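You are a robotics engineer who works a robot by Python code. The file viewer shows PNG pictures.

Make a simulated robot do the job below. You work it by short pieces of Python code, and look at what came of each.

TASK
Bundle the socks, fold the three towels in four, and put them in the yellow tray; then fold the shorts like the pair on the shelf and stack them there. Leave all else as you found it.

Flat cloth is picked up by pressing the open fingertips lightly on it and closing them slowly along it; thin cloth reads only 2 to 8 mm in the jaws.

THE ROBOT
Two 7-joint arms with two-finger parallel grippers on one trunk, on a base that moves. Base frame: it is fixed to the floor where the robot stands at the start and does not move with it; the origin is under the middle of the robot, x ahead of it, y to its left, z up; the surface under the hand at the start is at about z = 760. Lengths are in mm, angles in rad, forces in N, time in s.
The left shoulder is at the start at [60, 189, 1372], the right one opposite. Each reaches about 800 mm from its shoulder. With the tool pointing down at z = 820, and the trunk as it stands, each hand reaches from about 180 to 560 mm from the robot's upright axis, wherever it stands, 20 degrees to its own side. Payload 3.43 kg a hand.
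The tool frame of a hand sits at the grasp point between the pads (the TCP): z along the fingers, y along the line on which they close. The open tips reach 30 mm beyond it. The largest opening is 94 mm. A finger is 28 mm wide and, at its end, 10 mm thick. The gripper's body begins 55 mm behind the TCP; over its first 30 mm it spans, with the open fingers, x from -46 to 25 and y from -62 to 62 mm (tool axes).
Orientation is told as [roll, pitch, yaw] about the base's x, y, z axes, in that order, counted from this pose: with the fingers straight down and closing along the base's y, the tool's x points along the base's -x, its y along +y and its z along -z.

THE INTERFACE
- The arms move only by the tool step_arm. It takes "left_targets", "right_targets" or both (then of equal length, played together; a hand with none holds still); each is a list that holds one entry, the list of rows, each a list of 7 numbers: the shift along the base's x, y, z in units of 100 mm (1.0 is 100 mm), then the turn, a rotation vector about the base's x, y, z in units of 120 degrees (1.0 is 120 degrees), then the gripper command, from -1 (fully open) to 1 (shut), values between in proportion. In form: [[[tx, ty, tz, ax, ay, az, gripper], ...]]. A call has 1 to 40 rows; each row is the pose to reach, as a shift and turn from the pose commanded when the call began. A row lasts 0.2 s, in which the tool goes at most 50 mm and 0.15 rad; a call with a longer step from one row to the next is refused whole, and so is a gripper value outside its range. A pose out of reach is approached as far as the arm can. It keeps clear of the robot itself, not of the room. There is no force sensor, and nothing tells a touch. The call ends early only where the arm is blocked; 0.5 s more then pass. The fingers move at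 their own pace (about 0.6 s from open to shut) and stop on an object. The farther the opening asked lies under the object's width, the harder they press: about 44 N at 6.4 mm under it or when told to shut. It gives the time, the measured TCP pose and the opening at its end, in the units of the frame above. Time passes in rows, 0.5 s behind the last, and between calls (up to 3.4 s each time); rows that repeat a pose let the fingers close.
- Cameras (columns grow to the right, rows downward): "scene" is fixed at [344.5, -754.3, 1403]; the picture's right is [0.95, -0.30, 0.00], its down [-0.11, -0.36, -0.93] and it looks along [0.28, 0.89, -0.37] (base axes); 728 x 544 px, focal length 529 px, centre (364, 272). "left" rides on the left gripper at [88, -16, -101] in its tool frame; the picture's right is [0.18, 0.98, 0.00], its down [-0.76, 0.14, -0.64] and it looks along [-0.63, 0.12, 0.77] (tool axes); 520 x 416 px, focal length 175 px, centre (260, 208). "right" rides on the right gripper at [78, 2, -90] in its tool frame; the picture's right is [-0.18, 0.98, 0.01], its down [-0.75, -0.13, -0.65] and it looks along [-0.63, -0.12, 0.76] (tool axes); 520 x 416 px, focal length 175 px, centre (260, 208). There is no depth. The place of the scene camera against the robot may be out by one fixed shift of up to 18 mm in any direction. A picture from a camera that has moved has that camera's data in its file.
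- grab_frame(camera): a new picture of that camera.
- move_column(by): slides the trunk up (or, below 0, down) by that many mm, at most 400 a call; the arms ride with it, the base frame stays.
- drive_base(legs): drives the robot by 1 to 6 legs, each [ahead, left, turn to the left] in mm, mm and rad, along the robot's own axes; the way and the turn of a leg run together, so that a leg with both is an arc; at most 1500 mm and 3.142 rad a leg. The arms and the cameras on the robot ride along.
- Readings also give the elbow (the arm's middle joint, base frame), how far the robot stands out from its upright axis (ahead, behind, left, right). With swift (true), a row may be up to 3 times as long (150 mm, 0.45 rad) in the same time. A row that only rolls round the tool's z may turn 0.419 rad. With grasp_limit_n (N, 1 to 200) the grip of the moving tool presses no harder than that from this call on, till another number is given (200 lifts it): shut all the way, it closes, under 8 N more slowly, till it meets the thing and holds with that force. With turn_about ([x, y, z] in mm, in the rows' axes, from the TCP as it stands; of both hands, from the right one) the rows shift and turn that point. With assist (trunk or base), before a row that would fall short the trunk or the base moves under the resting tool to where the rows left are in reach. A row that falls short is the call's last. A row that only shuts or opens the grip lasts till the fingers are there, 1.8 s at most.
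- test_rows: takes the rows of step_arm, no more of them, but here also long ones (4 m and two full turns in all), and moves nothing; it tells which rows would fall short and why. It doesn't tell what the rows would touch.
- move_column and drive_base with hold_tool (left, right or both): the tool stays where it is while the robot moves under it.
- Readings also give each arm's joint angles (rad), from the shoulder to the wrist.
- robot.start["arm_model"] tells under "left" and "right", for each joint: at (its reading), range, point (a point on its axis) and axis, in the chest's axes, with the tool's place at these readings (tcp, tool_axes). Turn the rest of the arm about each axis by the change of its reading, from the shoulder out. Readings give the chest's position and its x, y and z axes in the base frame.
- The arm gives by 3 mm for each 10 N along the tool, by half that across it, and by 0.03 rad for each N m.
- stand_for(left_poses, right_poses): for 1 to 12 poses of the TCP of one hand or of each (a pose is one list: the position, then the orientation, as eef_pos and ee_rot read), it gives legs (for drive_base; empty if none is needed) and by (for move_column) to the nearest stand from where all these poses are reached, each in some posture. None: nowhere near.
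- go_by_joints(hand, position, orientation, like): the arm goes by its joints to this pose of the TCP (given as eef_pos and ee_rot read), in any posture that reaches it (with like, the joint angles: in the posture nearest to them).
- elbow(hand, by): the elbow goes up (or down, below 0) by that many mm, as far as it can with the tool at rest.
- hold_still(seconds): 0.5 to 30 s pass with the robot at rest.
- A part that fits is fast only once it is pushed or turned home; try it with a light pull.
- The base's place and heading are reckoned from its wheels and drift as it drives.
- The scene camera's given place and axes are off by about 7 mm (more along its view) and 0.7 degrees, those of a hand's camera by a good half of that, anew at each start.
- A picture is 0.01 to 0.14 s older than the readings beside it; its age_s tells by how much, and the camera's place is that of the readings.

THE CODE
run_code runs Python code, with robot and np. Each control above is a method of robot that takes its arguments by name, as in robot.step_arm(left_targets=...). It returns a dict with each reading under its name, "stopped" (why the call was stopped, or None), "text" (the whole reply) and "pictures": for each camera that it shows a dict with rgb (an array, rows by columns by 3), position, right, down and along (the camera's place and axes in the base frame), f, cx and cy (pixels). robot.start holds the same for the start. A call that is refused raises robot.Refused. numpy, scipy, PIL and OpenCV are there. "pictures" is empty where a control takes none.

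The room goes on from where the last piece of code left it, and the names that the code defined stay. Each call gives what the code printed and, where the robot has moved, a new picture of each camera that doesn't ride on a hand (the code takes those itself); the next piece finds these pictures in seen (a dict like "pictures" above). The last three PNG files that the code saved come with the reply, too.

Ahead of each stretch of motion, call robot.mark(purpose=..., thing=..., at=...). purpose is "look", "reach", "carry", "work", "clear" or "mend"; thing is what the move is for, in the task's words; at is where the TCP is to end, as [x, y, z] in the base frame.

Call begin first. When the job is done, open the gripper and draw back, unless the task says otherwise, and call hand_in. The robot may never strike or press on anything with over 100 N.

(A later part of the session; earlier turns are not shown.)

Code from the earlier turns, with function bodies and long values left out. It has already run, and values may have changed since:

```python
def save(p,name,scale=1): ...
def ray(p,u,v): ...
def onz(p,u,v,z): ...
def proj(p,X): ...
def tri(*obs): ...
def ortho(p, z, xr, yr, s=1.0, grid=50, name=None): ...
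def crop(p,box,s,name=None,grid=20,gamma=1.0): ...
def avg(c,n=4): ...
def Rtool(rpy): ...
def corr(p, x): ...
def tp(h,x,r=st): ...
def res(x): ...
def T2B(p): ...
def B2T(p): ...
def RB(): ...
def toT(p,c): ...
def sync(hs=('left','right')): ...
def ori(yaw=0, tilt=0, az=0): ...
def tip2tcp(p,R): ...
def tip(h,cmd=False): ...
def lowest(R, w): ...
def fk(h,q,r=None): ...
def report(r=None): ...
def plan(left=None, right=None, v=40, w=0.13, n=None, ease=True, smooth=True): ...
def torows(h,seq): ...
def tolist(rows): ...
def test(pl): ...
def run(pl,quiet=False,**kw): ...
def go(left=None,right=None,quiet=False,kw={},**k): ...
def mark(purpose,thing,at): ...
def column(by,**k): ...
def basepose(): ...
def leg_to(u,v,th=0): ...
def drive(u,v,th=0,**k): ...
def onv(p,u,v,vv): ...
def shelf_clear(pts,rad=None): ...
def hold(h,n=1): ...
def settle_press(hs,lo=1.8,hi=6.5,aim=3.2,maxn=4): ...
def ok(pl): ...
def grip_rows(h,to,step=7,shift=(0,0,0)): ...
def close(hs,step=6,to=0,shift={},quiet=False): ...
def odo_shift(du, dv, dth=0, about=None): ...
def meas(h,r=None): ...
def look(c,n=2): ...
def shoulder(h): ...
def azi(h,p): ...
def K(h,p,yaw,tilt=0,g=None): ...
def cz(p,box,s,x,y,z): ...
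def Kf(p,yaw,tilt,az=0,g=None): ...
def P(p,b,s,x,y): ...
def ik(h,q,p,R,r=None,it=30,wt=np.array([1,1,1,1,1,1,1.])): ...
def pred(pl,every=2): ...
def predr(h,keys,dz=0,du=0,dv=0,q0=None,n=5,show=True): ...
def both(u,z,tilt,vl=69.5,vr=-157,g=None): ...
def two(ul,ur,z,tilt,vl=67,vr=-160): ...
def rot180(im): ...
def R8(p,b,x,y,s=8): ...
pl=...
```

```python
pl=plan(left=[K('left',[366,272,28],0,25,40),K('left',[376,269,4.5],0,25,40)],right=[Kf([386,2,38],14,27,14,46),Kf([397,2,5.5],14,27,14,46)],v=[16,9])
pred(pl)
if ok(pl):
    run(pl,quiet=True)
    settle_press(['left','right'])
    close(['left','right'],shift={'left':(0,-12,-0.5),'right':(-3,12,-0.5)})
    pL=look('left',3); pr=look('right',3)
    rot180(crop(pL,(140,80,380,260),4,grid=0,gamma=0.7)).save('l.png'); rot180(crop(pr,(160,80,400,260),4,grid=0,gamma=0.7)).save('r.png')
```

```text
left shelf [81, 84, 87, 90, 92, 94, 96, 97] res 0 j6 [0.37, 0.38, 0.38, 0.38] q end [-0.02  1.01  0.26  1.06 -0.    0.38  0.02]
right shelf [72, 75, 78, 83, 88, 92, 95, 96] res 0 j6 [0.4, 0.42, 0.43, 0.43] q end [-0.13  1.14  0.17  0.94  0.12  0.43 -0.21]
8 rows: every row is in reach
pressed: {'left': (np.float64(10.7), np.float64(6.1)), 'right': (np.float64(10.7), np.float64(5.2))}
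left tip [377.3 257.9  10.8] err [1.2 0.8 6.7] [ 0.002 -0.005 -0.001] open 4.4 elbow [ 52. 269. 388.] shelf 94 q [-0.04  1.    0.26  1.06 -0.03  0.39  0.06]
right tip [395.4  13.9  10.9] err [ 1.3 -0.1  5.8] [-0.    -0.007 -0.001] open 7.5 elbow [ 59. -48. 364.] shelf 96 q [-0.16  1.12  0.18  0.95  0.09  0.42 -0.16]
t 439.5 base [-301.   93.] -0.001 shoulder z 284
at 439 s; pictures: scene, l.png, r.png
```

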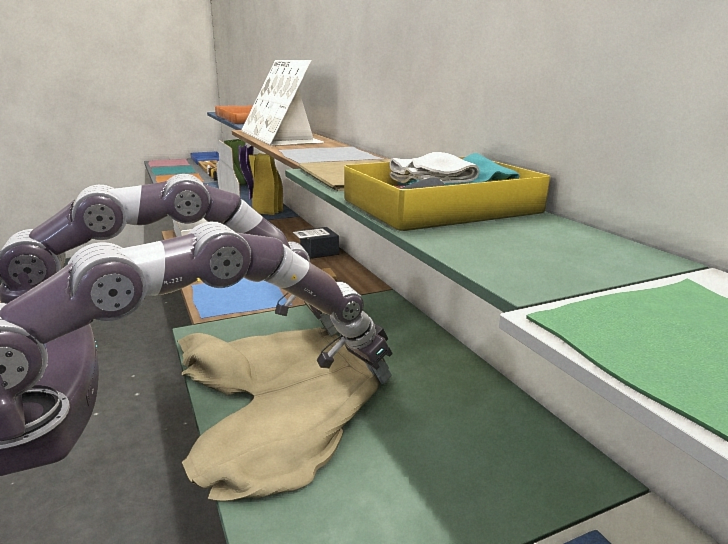

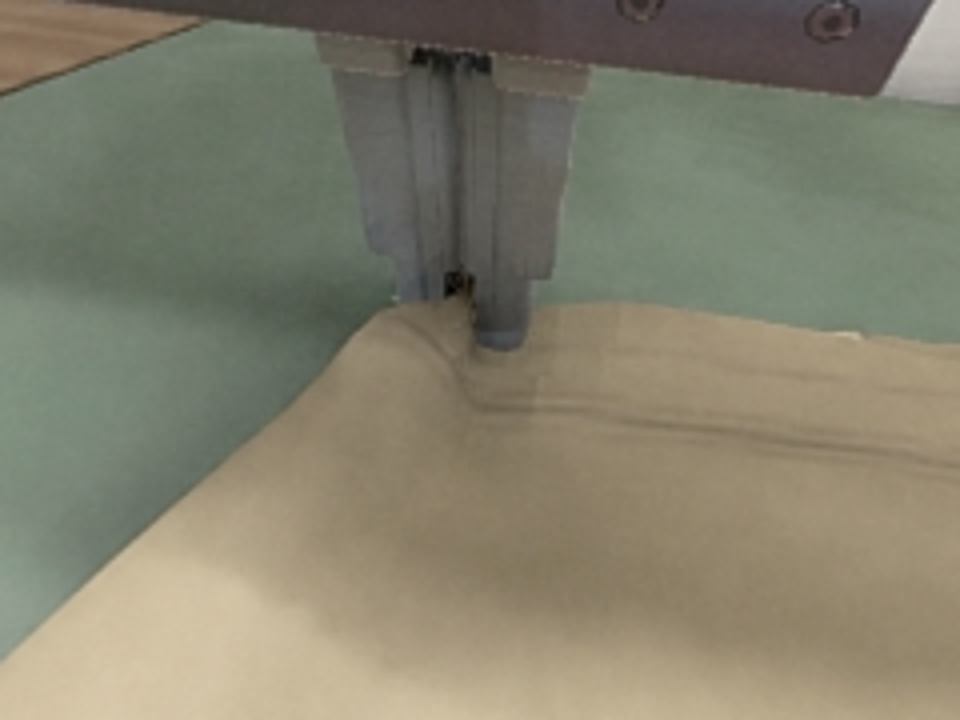

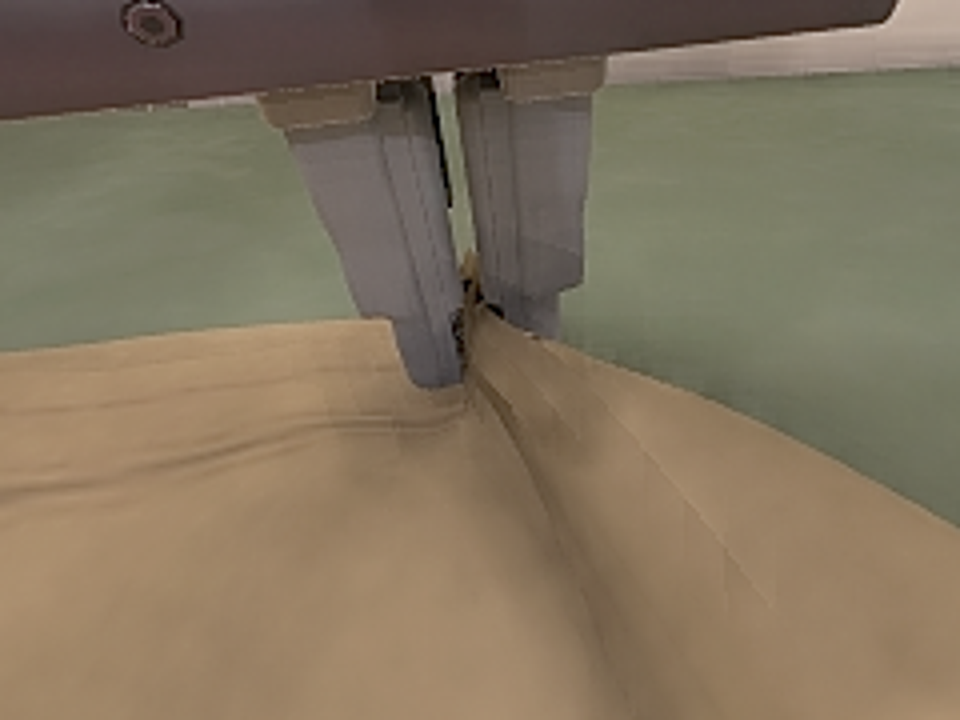

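```python
mark('work','shorts',[395,0,135])
pl=plan(left=[K('left',[376,250,40],0,27),K('left',[374,236,90],0,31)],right=[Kf([395,8,55],10,30,12),Kf([394,-4,138],6,38,9)],v=[18,22])
pred(pl)
if ok(pl):
    run(pl)
    pL=look('left',3); pr=look('right',3); ps=look('scene',3)
    rot180(crop(pL,(0,0,520,280),2,grid=0,gamma=0.8)).save('l.png'); rot180(crop(pr,(0,0,520,280),2,grid=0,gamma=0.8)).save('r.png'); crop(ps,(270,290,430,450),6,'c1.png',grid=0,gamma=0.8)
```

```text
left shelf [96, 91, 86, 81, 76, 72, 67, 63, 61] res 0 j6 [0.39, 0.38, 0.37, 0.34, 0.33] q end [-0.07  0.78  0.28  1.2   0.    0.33  0.07]
right shelf [96, 90, 81, 73, 66, 59, 52, 47, 44] res 0 j6 [0.42, 0.4, 0.35, 0.29, 0.27] q end [-0.14  0.76  0.23  1.22  0.04  0.27 -0.  ]
9 rows: every row is in reach
left tip [374.4 236.3  89.2] err [ 0.4  0.3 -0.8] [-0.001 -0.004  0.002] open 4.2 elbow [ 24. 262. 448.] shelf 63 q [-0.07  0.76  0.3   1.23 -0.    0.32  0.08]
right tip [394.8  -3.3 137.4] err [ 0.8  0.8 -0.6] [-0.003 -0.     0.001] open 7.3 elbow [ 16. -59. 461.] shelf 45 q [-0.14  0.74  0.25  1.23  0.02  0.26  0.02]
t 441.8 base [-301.   93.] -0.001 shoulder z 284
at 442 s; pictures: scene, l.png, r.png, c1.png
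```

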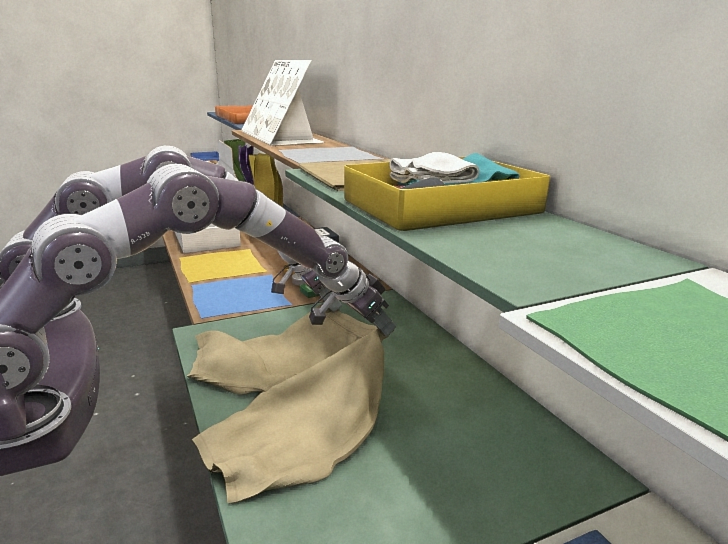

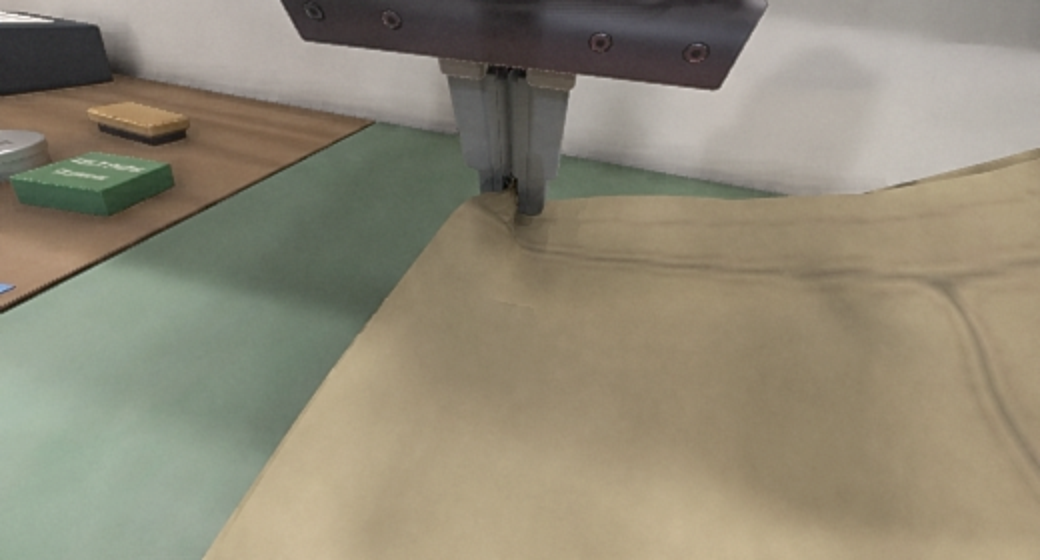

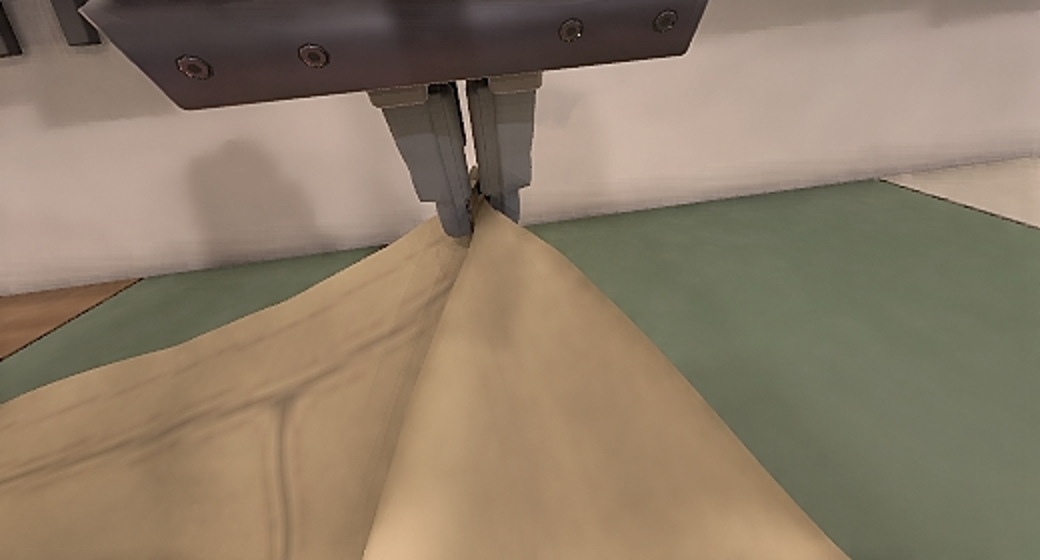

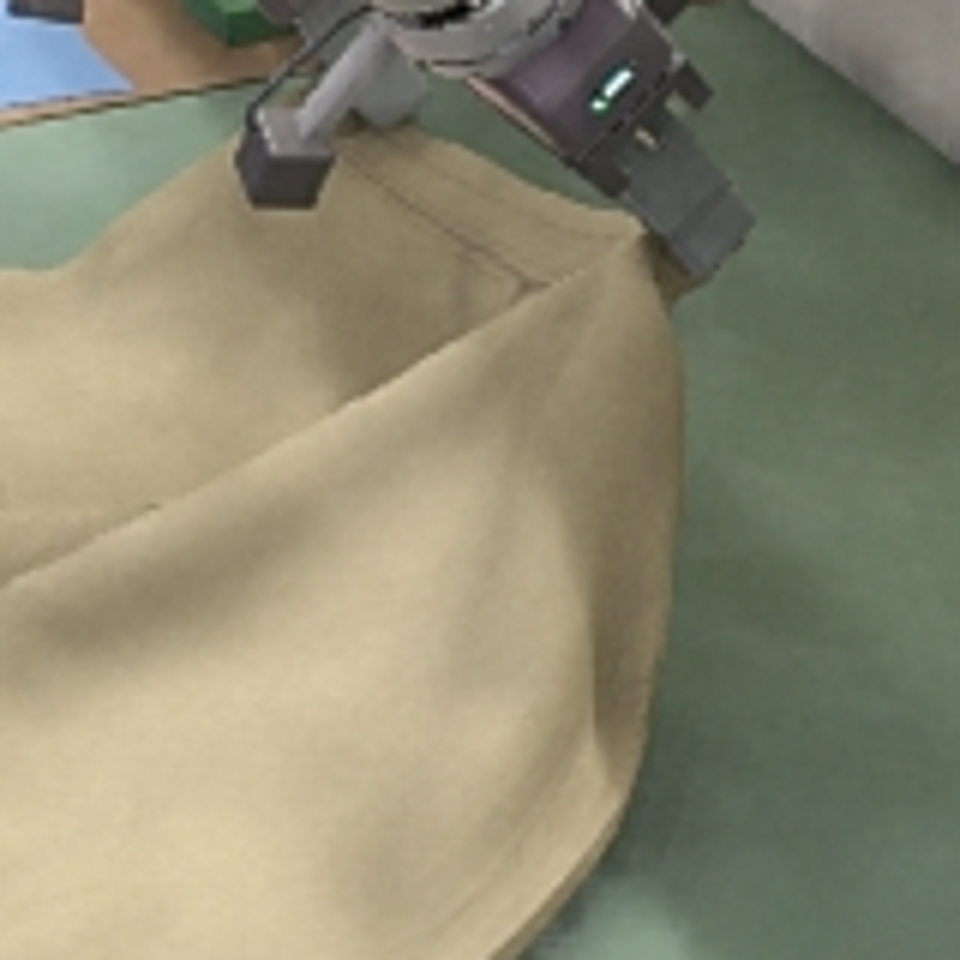

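```python
pl=plan(left=[K('left',[378,175,92],0,31),K('left',[380,185,70],0,30),K('left',[380,260,66],0,29),K('left',[378,335,66],0,28)],
        right=[Kf([394,-68,130],2,38,0),Kf([396,-60,76],0,35,-10),Kf([396,15,62],0,35,-18),Kf([394,90,56],0,34,-18)],v=[26,18,20,20])
pred(pl)
if ok(pl):
    run(pl)
    pL=look('left',3); pr=look('right',3); ps=look('scene',3)
    rot180(crop(pr,(0,0,520,280),2,grid=0,gamma=0.8)).save('r.png'); crop(ps,(270,290,430,450),6,'c1.png',grid=0,gamma=0.8)
```

```text
left shelf [60, 58, 56, 57, 62, 67, 68, 68, 68, 68, 67, 66, 66, 65, 65] res 0 j6 [0.34, 0.37, 0.37, 0.36, 0.36, 0.37, 0.38, 0.39] q end [ 0.09  0.86  0.26  1.13 -0.    0.39 -0.09]
right shelf [45, 46, 50, 53, 64, 74, 77, 80, 82, 84, 85, 87, 88, 89, 90] res 0 j6 [0.26, 0.23, 0.27, 0.34, 0.44, 0.55, 0.63, 0.69] q end [-0.42  1.12  0.21  0.76 -0.63  0.69  0.84]
15 rows: every row is in reach
left tip [378.6 335.8  64.8] err [ 0.7  0.8 -1.2] [-0.001  0.002  0.004] open 3.9 elbow [ 37. 306. 425.] shelf 66 q [ 0.09  0.85  0.27  1.13 -0.01  0.39 -0.08]
right tip [394.   90.8  55.3] err [ 0.1  0.8 -0.7] [-0.002  0.006  0.003] open 7.0 elbow [ 38.  29. 358.] shelf 90 q [-0.42  1.1   0.24  0.75 -0.63  0.69  0.84]
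t 446.5 base [-301.   93.] -0.001 shoulder z 284
at 447 s; pictures: scene, r.png, c1.png
```

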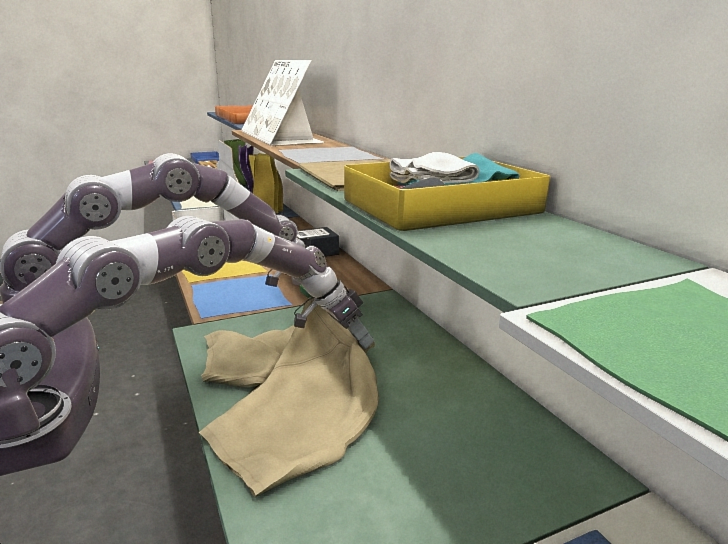

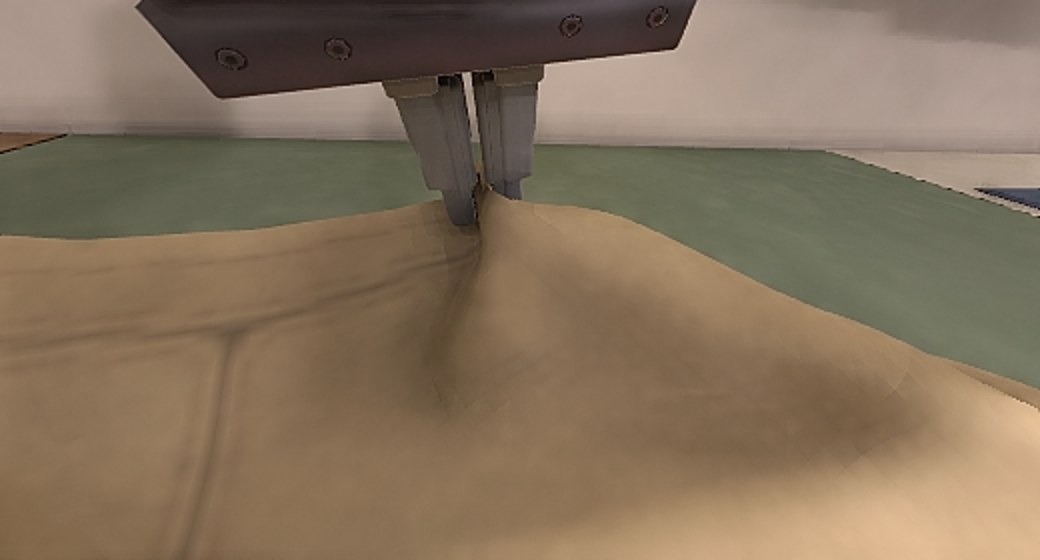

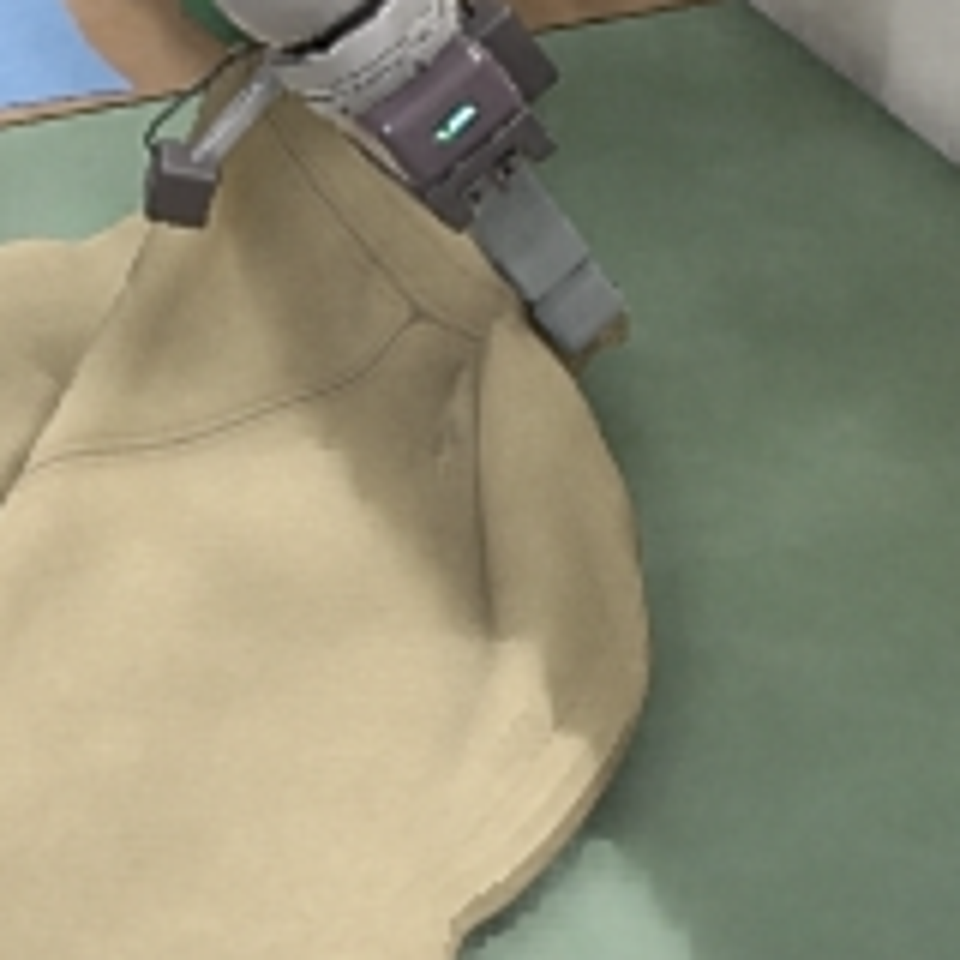

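```python
mark('mend','shorts',[225,0,290])
pl=plan(left=[K('left',[330,305,140],0,25),K('left',[255,265,240],0,19),K('left',[228,245,295],0,18)],
        right=[Kf([340,60,140],0,28,2),K('right',[258,20,240],0,19),K('right',[228,2,295],0,18)],v=[30,34,28])
pred(pl)
if ok(pl):
    run(pl)
    pL=look('left',3); pr=look('right',3); ps=look('scene',3)
    rot180(crop(pL,(0,0,520,280),2,grid=0,gamma=0.9)).save('l.png'); rot180(crop(pr,(0,0,520,280),2,grid=0,gamma=0.9)).save('r.png'); crop(ps,(190,240,400,480),4.3,'c1.png',grid=0,gamma=0.9)
```

```text
left shelf [61, 53, 47, 46, 44, 45, 53, 67, 79, 94, 107, 114] res 0 j6 [0.4, 0.45, 0.53, 0.66, 0.81, 0.92] q end [-0.08  0.23  0.16  1.49 -0.    0.95  0.08]
right shelf [82, 69, 57, 52, 47, 45, 51, 63, 75, 91, 104, 111] res 0 j6 [0.66, 0.57, 0.56, 0.67, 0.83, 0.93] q end [-0.2   0.23  0.23  1.42  0.    0.96  0.2 ]
12 rows: every row is in reach
left tip [228.1 245.7 294.3] err [ 0.   0.7 -0.7] [-0.    -0.001 -0.004] open 3.9 elbow [-115.  272.  573.] shelf 116 q [-0.08  0.22  0.17  1.49  0.    0.95  0.07]
right tip [228.5   2.6 295.1] err [0.5 0.7 0.1] [-0.003 -0.001  0.001] open 7.0 elbow [-108.  -68.  567.] shelf 113 q [-0.21  0.22  0.23  1.41 -0.    0.96  0.21]
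t 450.1 base [-301.   93.] -0.001 shoulder z 284
at 450 s; pictures: scene, l.png, r.png, c1.png
```

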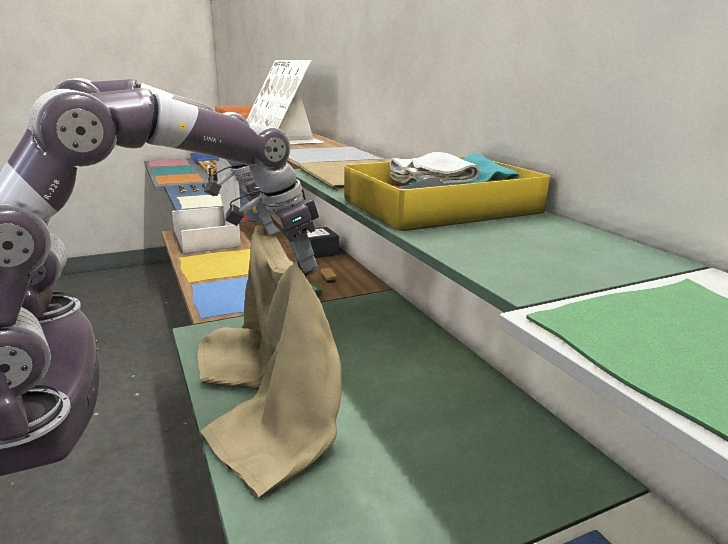

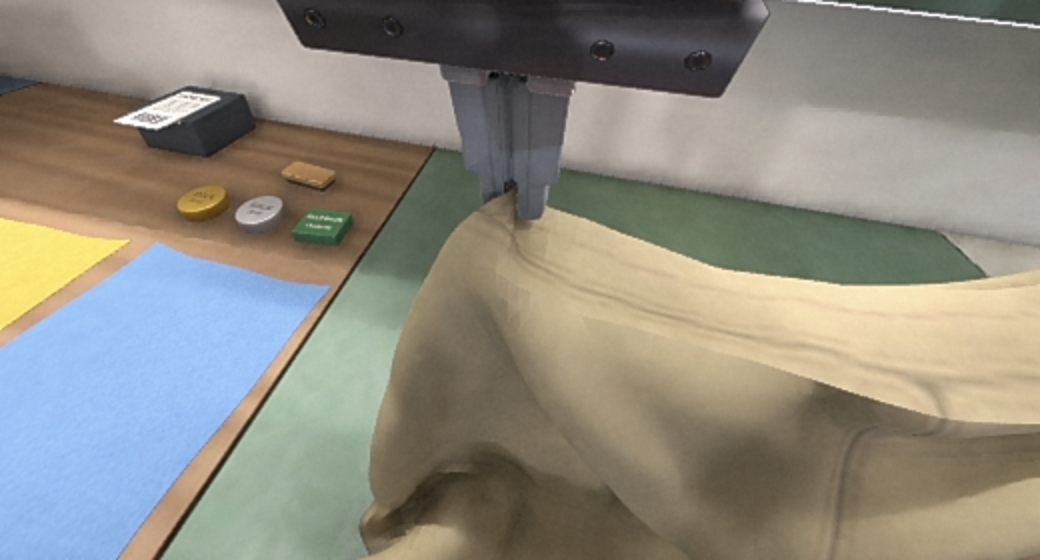

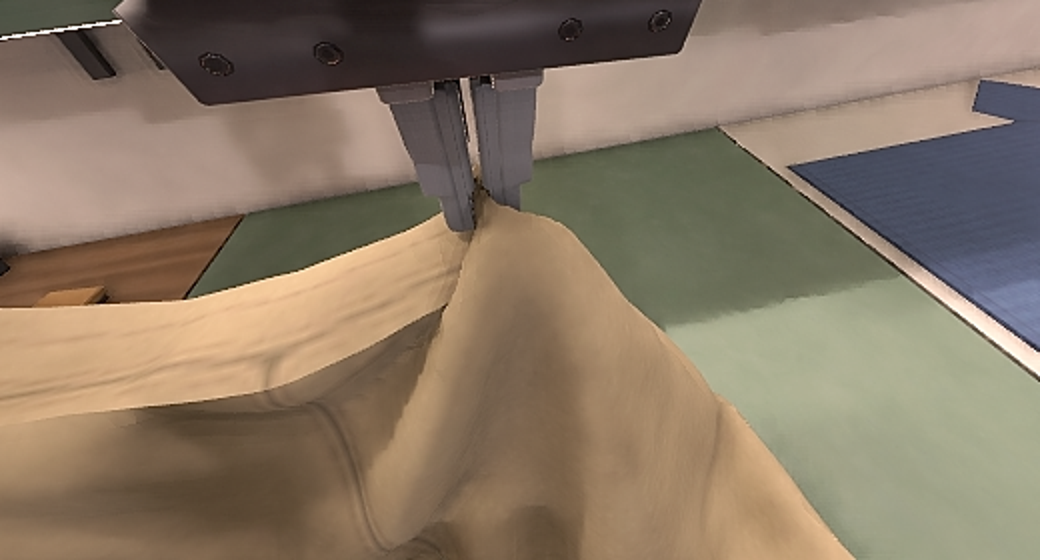

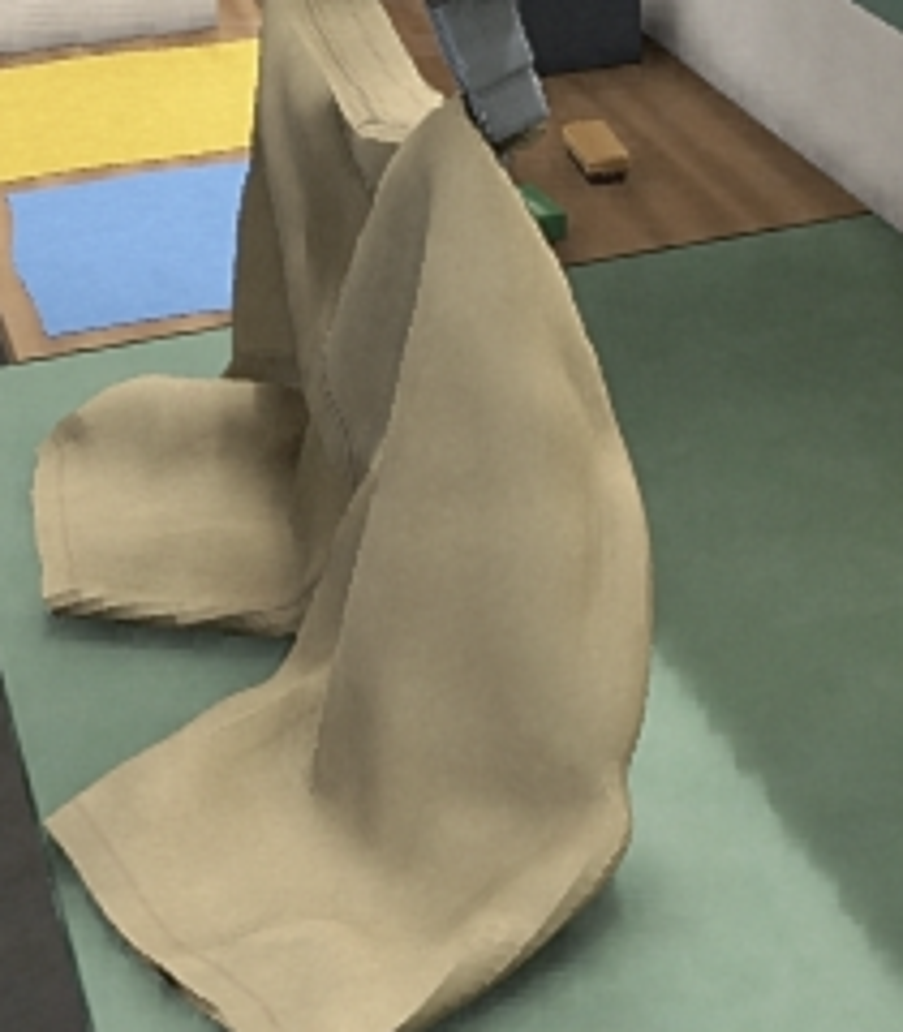

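```python
def LR(u,z,t,vl=245,vr=2): return K('left',[u,vl,z],0,t),K('right',[u,vr,z],0,t)
ks=[LR(270,240,23),LR(215,222,19),LR(135,178,12),LR(76,105,7),LR(58,42,5)]
pl=plan(left=[k[0] for k in ks],right=[k[1] for k in ks],v=[26,26,28,26,18])
pred(pl)
if ok(pl):
    run(pl)
    pL=look('left',3); pr=look('right',3); ps=look('scene',3)
    rot180(crop(pL,(0,0,520,280),2,grid=0,gamma=1.1)).save('l.png'); rot180(crop(pr,(0,0,520,280),2,grid=0,gamma=1.1)).save('r.png'); crop(ps,(170,300,400,510),4.3,'c1.png',grid=0,gamma=1.1)
```

```text
left shelf [98, 78, 70, 74, 97, 121, 141, 160, 177, 196, 214, 229, 238, 246, 253, 256, 258] res 0 j6 [0.92, 0.75, 0.69, 0.66, 0.61, 0.5, 0.39, 0.28, 0.23] q end [-0.12  0.16  0.63  2.03 -0.    0.23  0.12]
right shelf [96, 76, 68, 73, 96, 120, 140, 160, 177, 196, 215, 229, 238, 246, 253, 257, 259] res 0 j6 [0.93, 0.76, 0.7, 0.67, 0.62, 0.52, 0.41, 0.31, 0.27] q end [-0.32  0.16  0.7   1.93  0.    0.27  0.32]
17 rows: every row is in reach
left tip [ 58.4 245.6  41.3] err [ 0.3  0.5 -0.7] [ 0.001 -0.004 -0.001] open 3.9 elbow [-79. 262. 530.] shelf 261 q [-0.12  0.16  0.65  2.03 -0.01  0.21  0.13]
right tip [58.5  2.3 42.8] err [0.4 0.2 0.8] [ 0.004 -0.001 -0.002] open 7.0 elbow [-80. -43. 522.] shelf 260 q [-0.32  0.17  0.7   1.94  0.01  0.25  0.31]
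t 453.8 base [-301.   93.] -0.001 shoulder z 288
at 454 s; pictures: scene, l.png, r.png, c1.png
```

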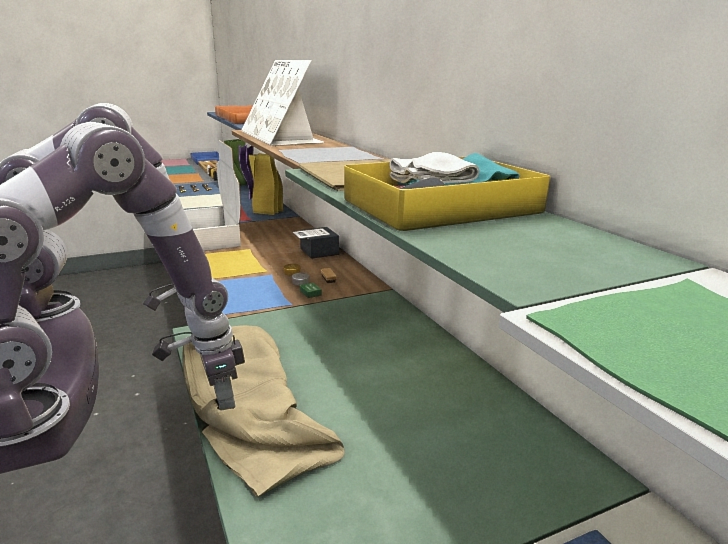

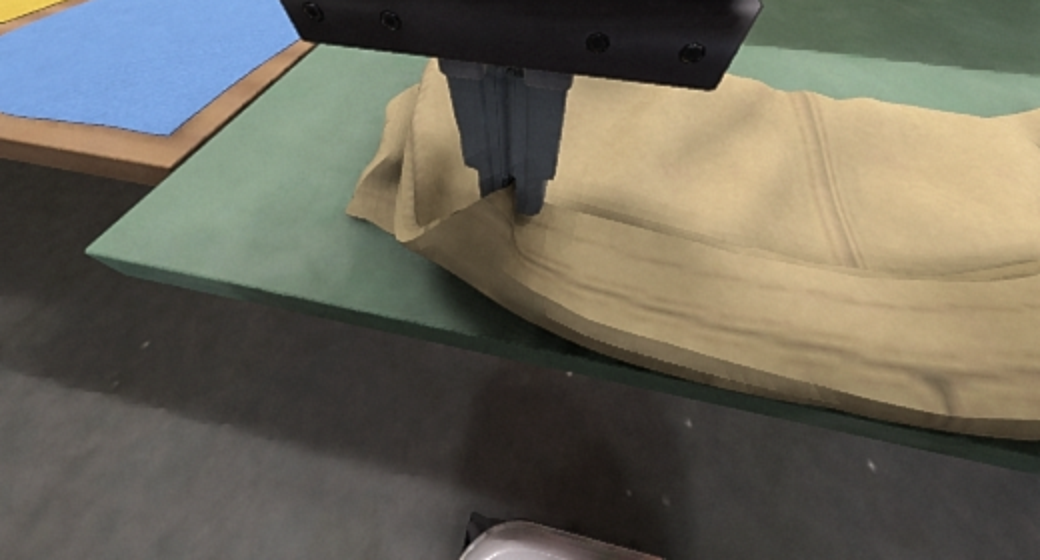

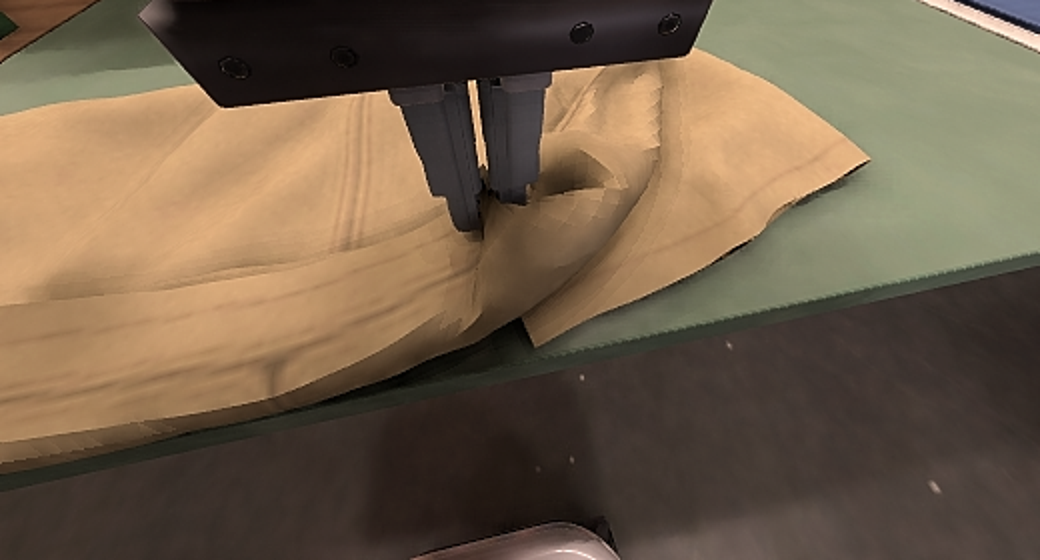

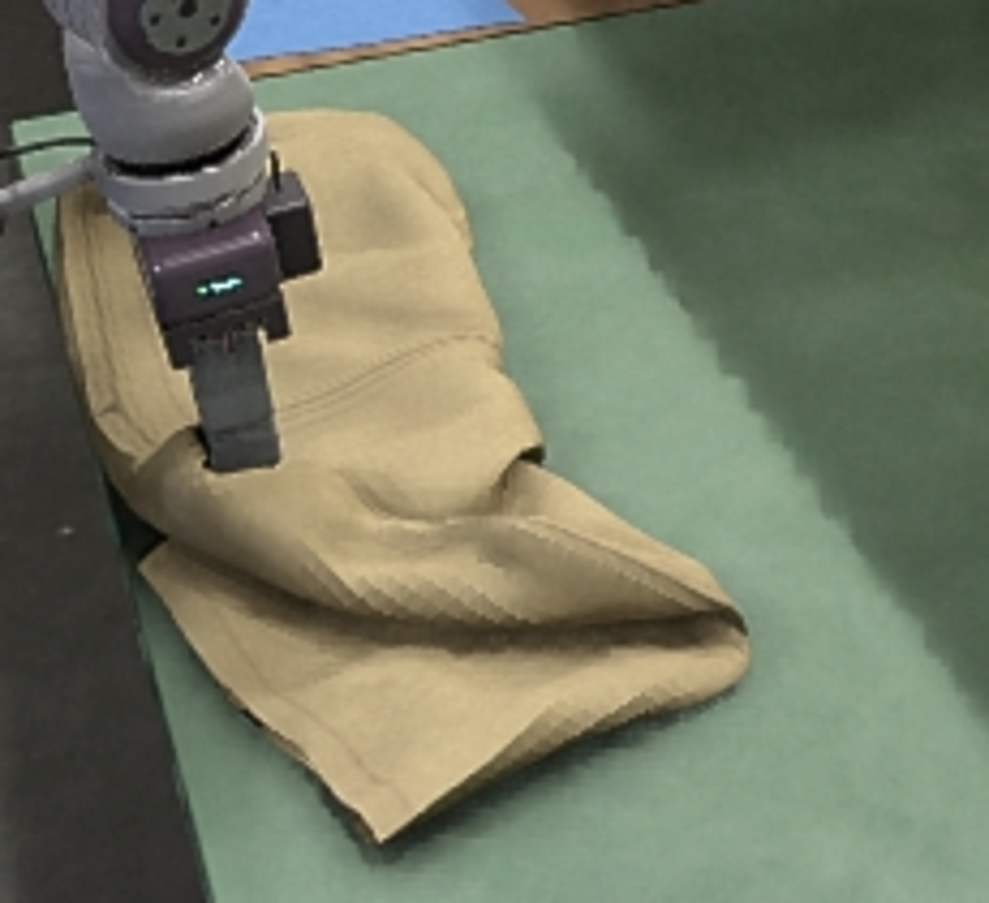

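```python
close(['right'],step=12,to=44,shift={'right':(0,0,10)},quiet=True)
pl=plan(right=[K('right',[66,-2,90],0,6,44),K('right',[105,-25,135],0,8,44)],v=[18,24])
run(pl)
pL=look('left',3); pr=look('right',4); ps=look('scene',4)
rot180(crop(pL,(0,0,520,280),2,grid=0,gamma=1.2)).save('l.png'); rot180(crop(pr,(0,0,520,280),2,grid=0,gamma=1.2)).save('r.png'); crop(ps,(170,330,370,510),5,'c1.png',grid=0,gamma=1.2)
```

```text
left tip [ 58.3 245.7  42. ] err [0.2 0.7 0. ] [ 0.001 -0.004 -0.001] open 3.9 elbow [-79. 262. 530.] shelf 260 q [-0.12  0.16  0.65  2.03 -0.01  0.21  0.13]
right tip [105.4 -25.  136. ] err [0.4 0.1 1. ] [-0.002  0.001 -0.   ] open 44.2 elbow [-120.  -71.  561.] shelf 205 q [-0.21  0.06  0.52  1.89 -0.    0.53  0.21]
t 457.2 base [-301.   93.] -0.001 shoulder z 288
at 457 s; pictures: scene, l.png, r.png, c1.png
```

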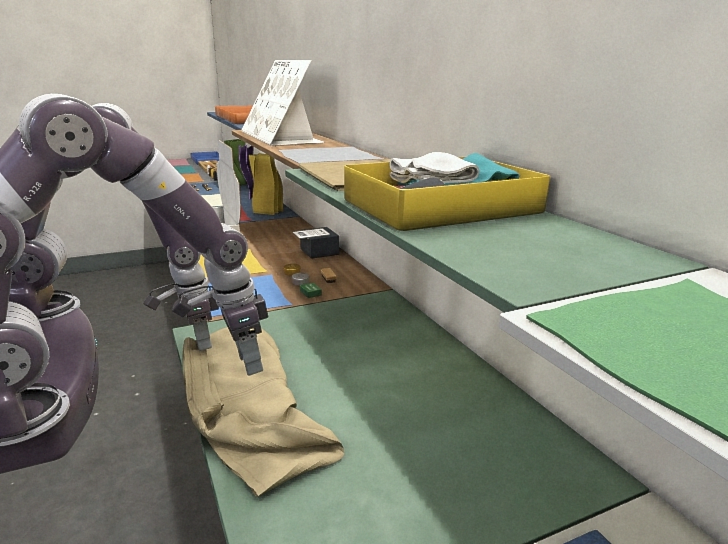

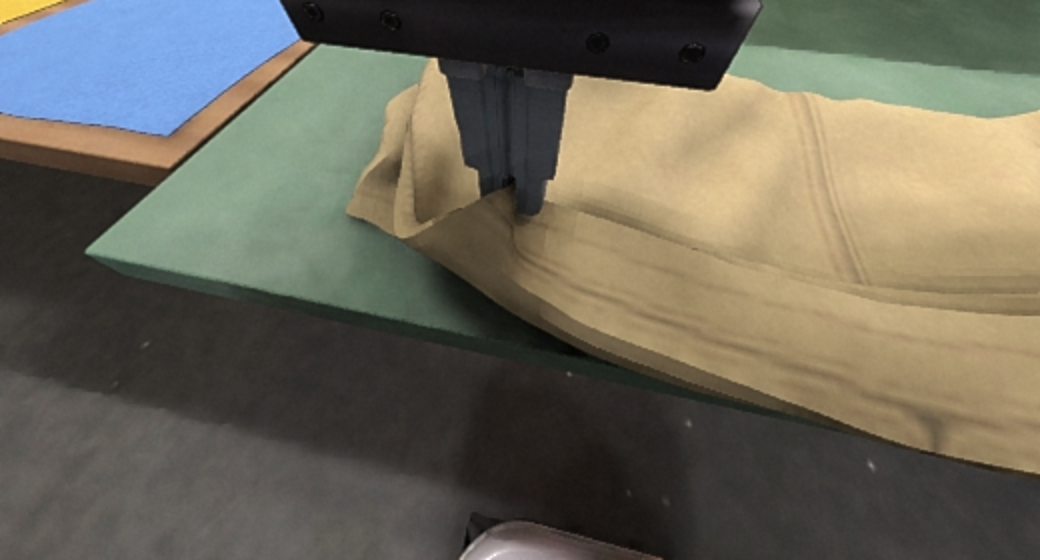

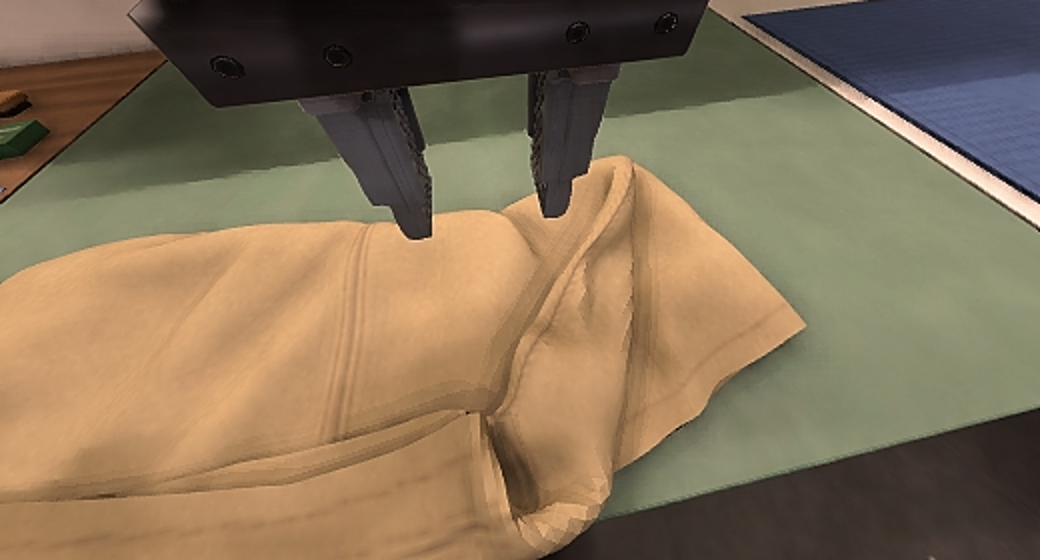

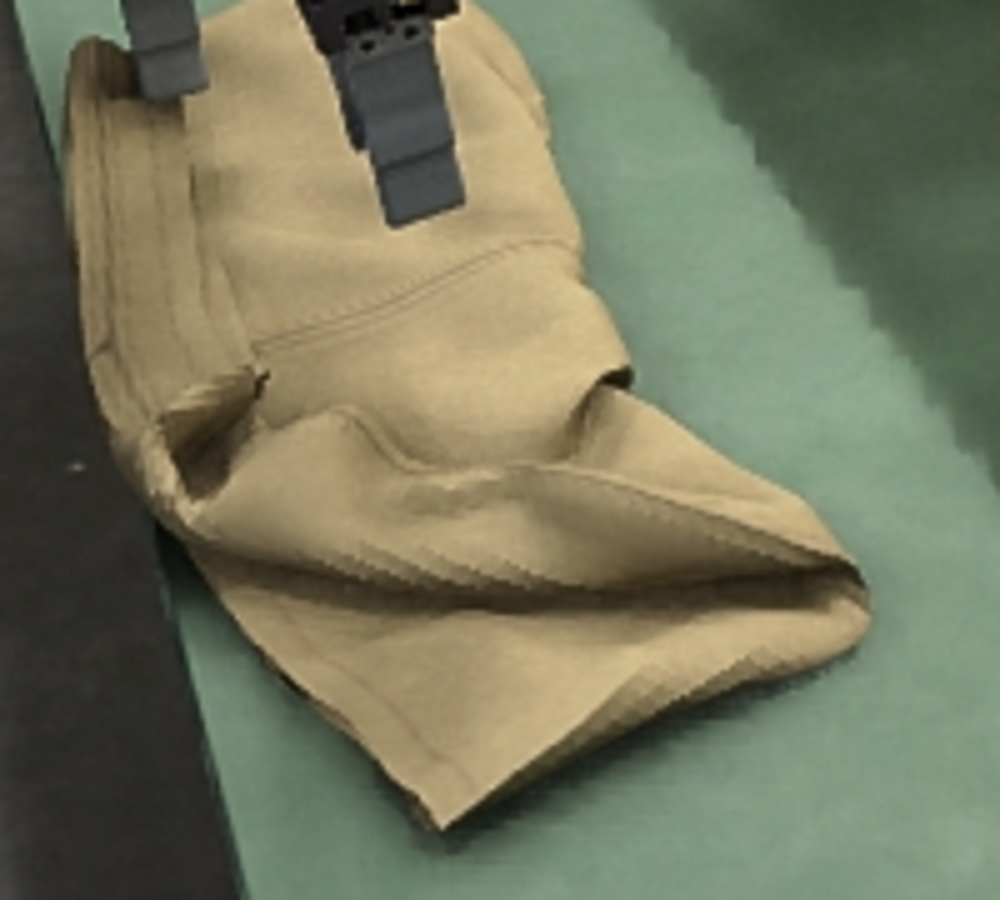

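```python
pr=look('right',8); ps=look('scene',8)
bR=(200,0,340,150); bS=(190,385,290,455)
rot180(crop(pr,bR,7,grid=0,gamma=1.3)).save('c1.png'); crop(ps,bS,10,'c2.png',grid=0,gamma=1.3)
for z in (15,25,35,45):
    print(z,[cz(ps,(170,330),5,x,y,z)[:2] for x,y in ((345,408),(270,425),(415,470),(520,465),(255,372))],[onz(pr,520-x/2,280-y/2,z).round()[:2] for x,y in ((497,400),(510,365),(535,330),(575,265),(470,412))])
```

```text
15 [array([76.4,  8.1]), array([47.8,  8.9]), array([ 92. , -40.7]), array([128.8, -53.6]), array([49. , 45.8])] [array([ 60., -13.]), array([ 76., -23.]), array([ 92., -42.]), array([130., -79.]), array([57.,  2.])]
25 [array([74.1, -6. ]), array([45.9, -5.1]), array([ 89.4, -53.9]), array([125.6, -66.7]), array([47.1, 31.2])] [array([ 58., -14.]), array([ 73., -23.]), array([ 89., -41.]), array([125., -77.]), array([55.,  1.])]
35 [array([ 71.7, -20. ]), array([ 44. , -19.2]), array([ 86.9, -67.2]), array([122.4, -79.7]), array([45.2, 16.5])] [array([ 56., -15.]), array([ 70., -24.]), array([ 85., -41.]), array([120., -75.]), array([53., -1.])]
45 [array([ 69.4, -34. ]), array([ 42.2, -33.2]), array([ 84.3, -80.4]), array([119.3, -92.7]), array([43.3,  1.9])] [array([ 53., -15.]), array([ 67., -24.]), array([ 82., -40.]), array([115., -73.]), array([51., -2.])]
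at 457 s; pictures: c1.png, c2.png
```

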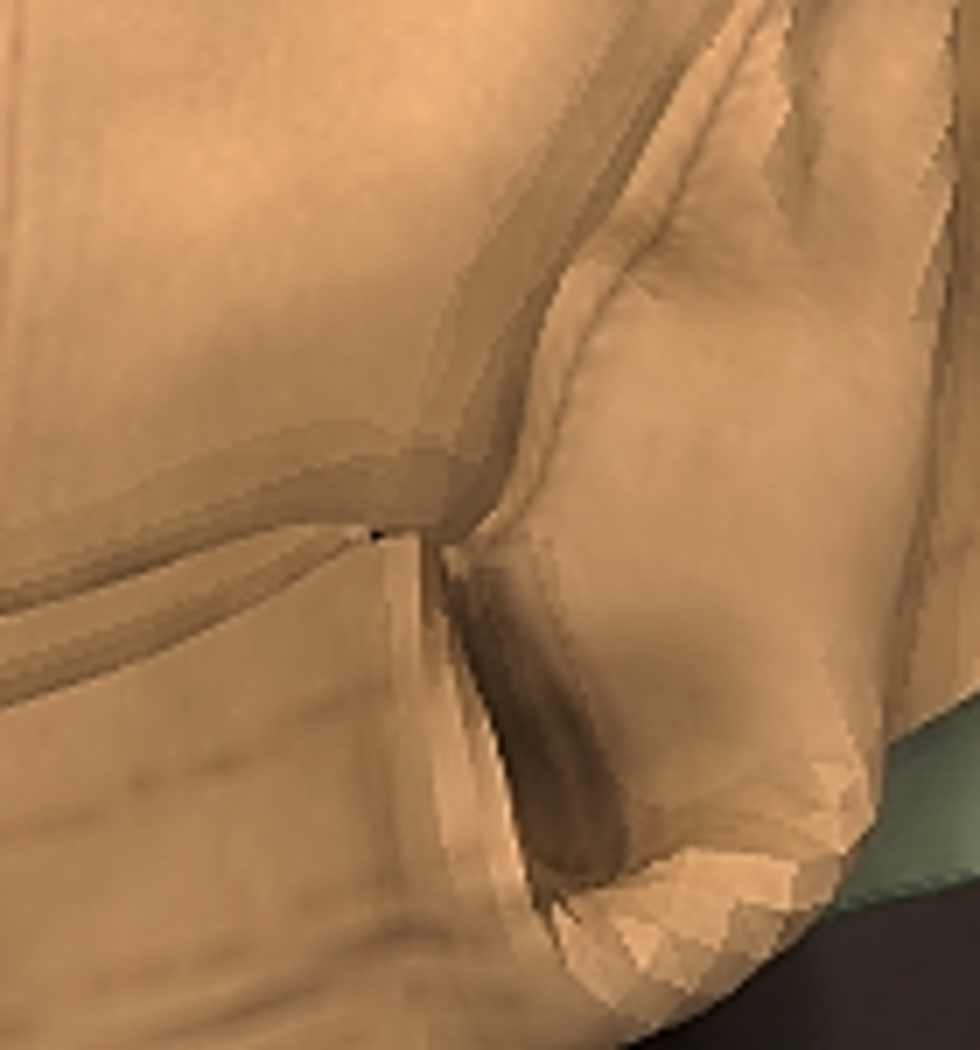

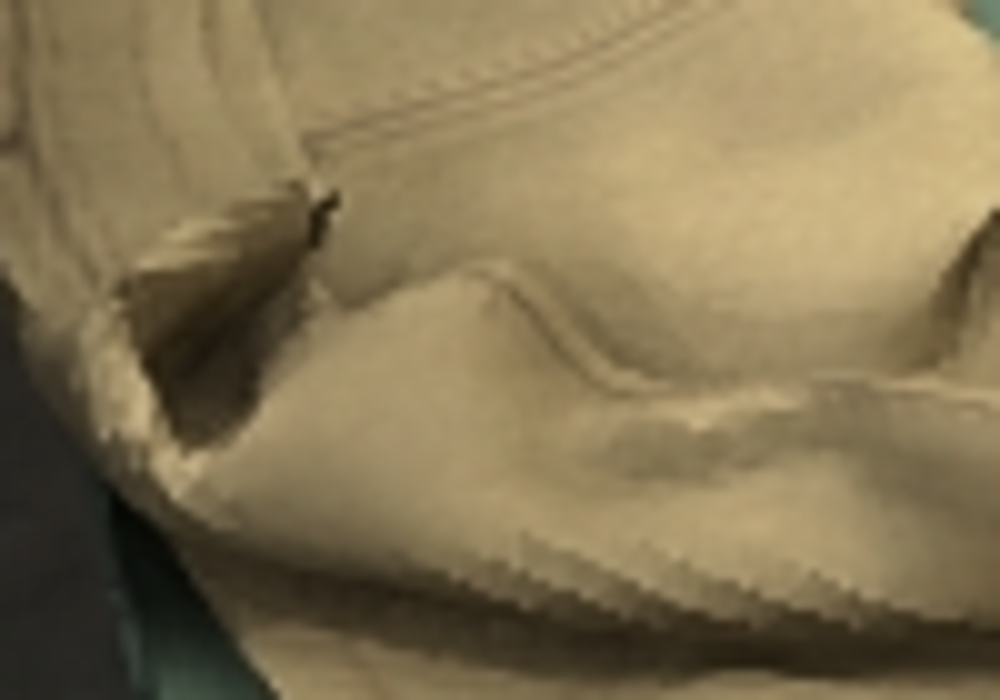

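```python
mark('mend','shorts',[68,-22,17])
Rp=ori(-30,8,40)
pl=plan(right=[([70,-24,70],Rp,32),([66,-22,16],Rp,32)],v=[24,12])
pred(pl)
if ok(pl):
    run(pl,quiet=True)
    pr=look('right',3); rot180(crop(pr,(160,60,400,240),4,grid=0,gamma=1.0)).save('r0.png')
    close(['right'],shift={'right':(6,11,0)})
    pr=look('right',3); rot180(crop(pr,(160,60,400,240),4,grid=0,gamma=1.0)).save('r.png')
```

```text
right shelf [208, 218, 229, 238, 244, 248, 253, 257, 259, 261, 262] res 0 j6 [0.5, 0.4, 0.31, 0.24, 0.19, 0.17] q end [-0.19  0.18  0.83  1.86  0.42  0.17  0.3 ]
11 rows: every row is in reach
left tip [ 58.3 245.7  42. ] err [0.2 0.7 0. ] [ 0.001 -0.004 -0.001] open 3.9 elbow [-79. 262. 530.] shelf 260 q [-0.12  0.16  0.65  2.03 -0.01  0.21  0.13]
right tip [ 72.3 -10.8  16.3] err [0.4 0.2 0.3] [-0.001  0.003  0.001] open 1.8 elbow [-61. -55. 501.] shelf 257 q [-0.22  0.21  0.78  1.86  0.38  0.17  0.37]
t 461.4 base [-301.   93.] -0.001 shoulder z 288
at 461 s; pictures: scene, r0.png, r.png
```

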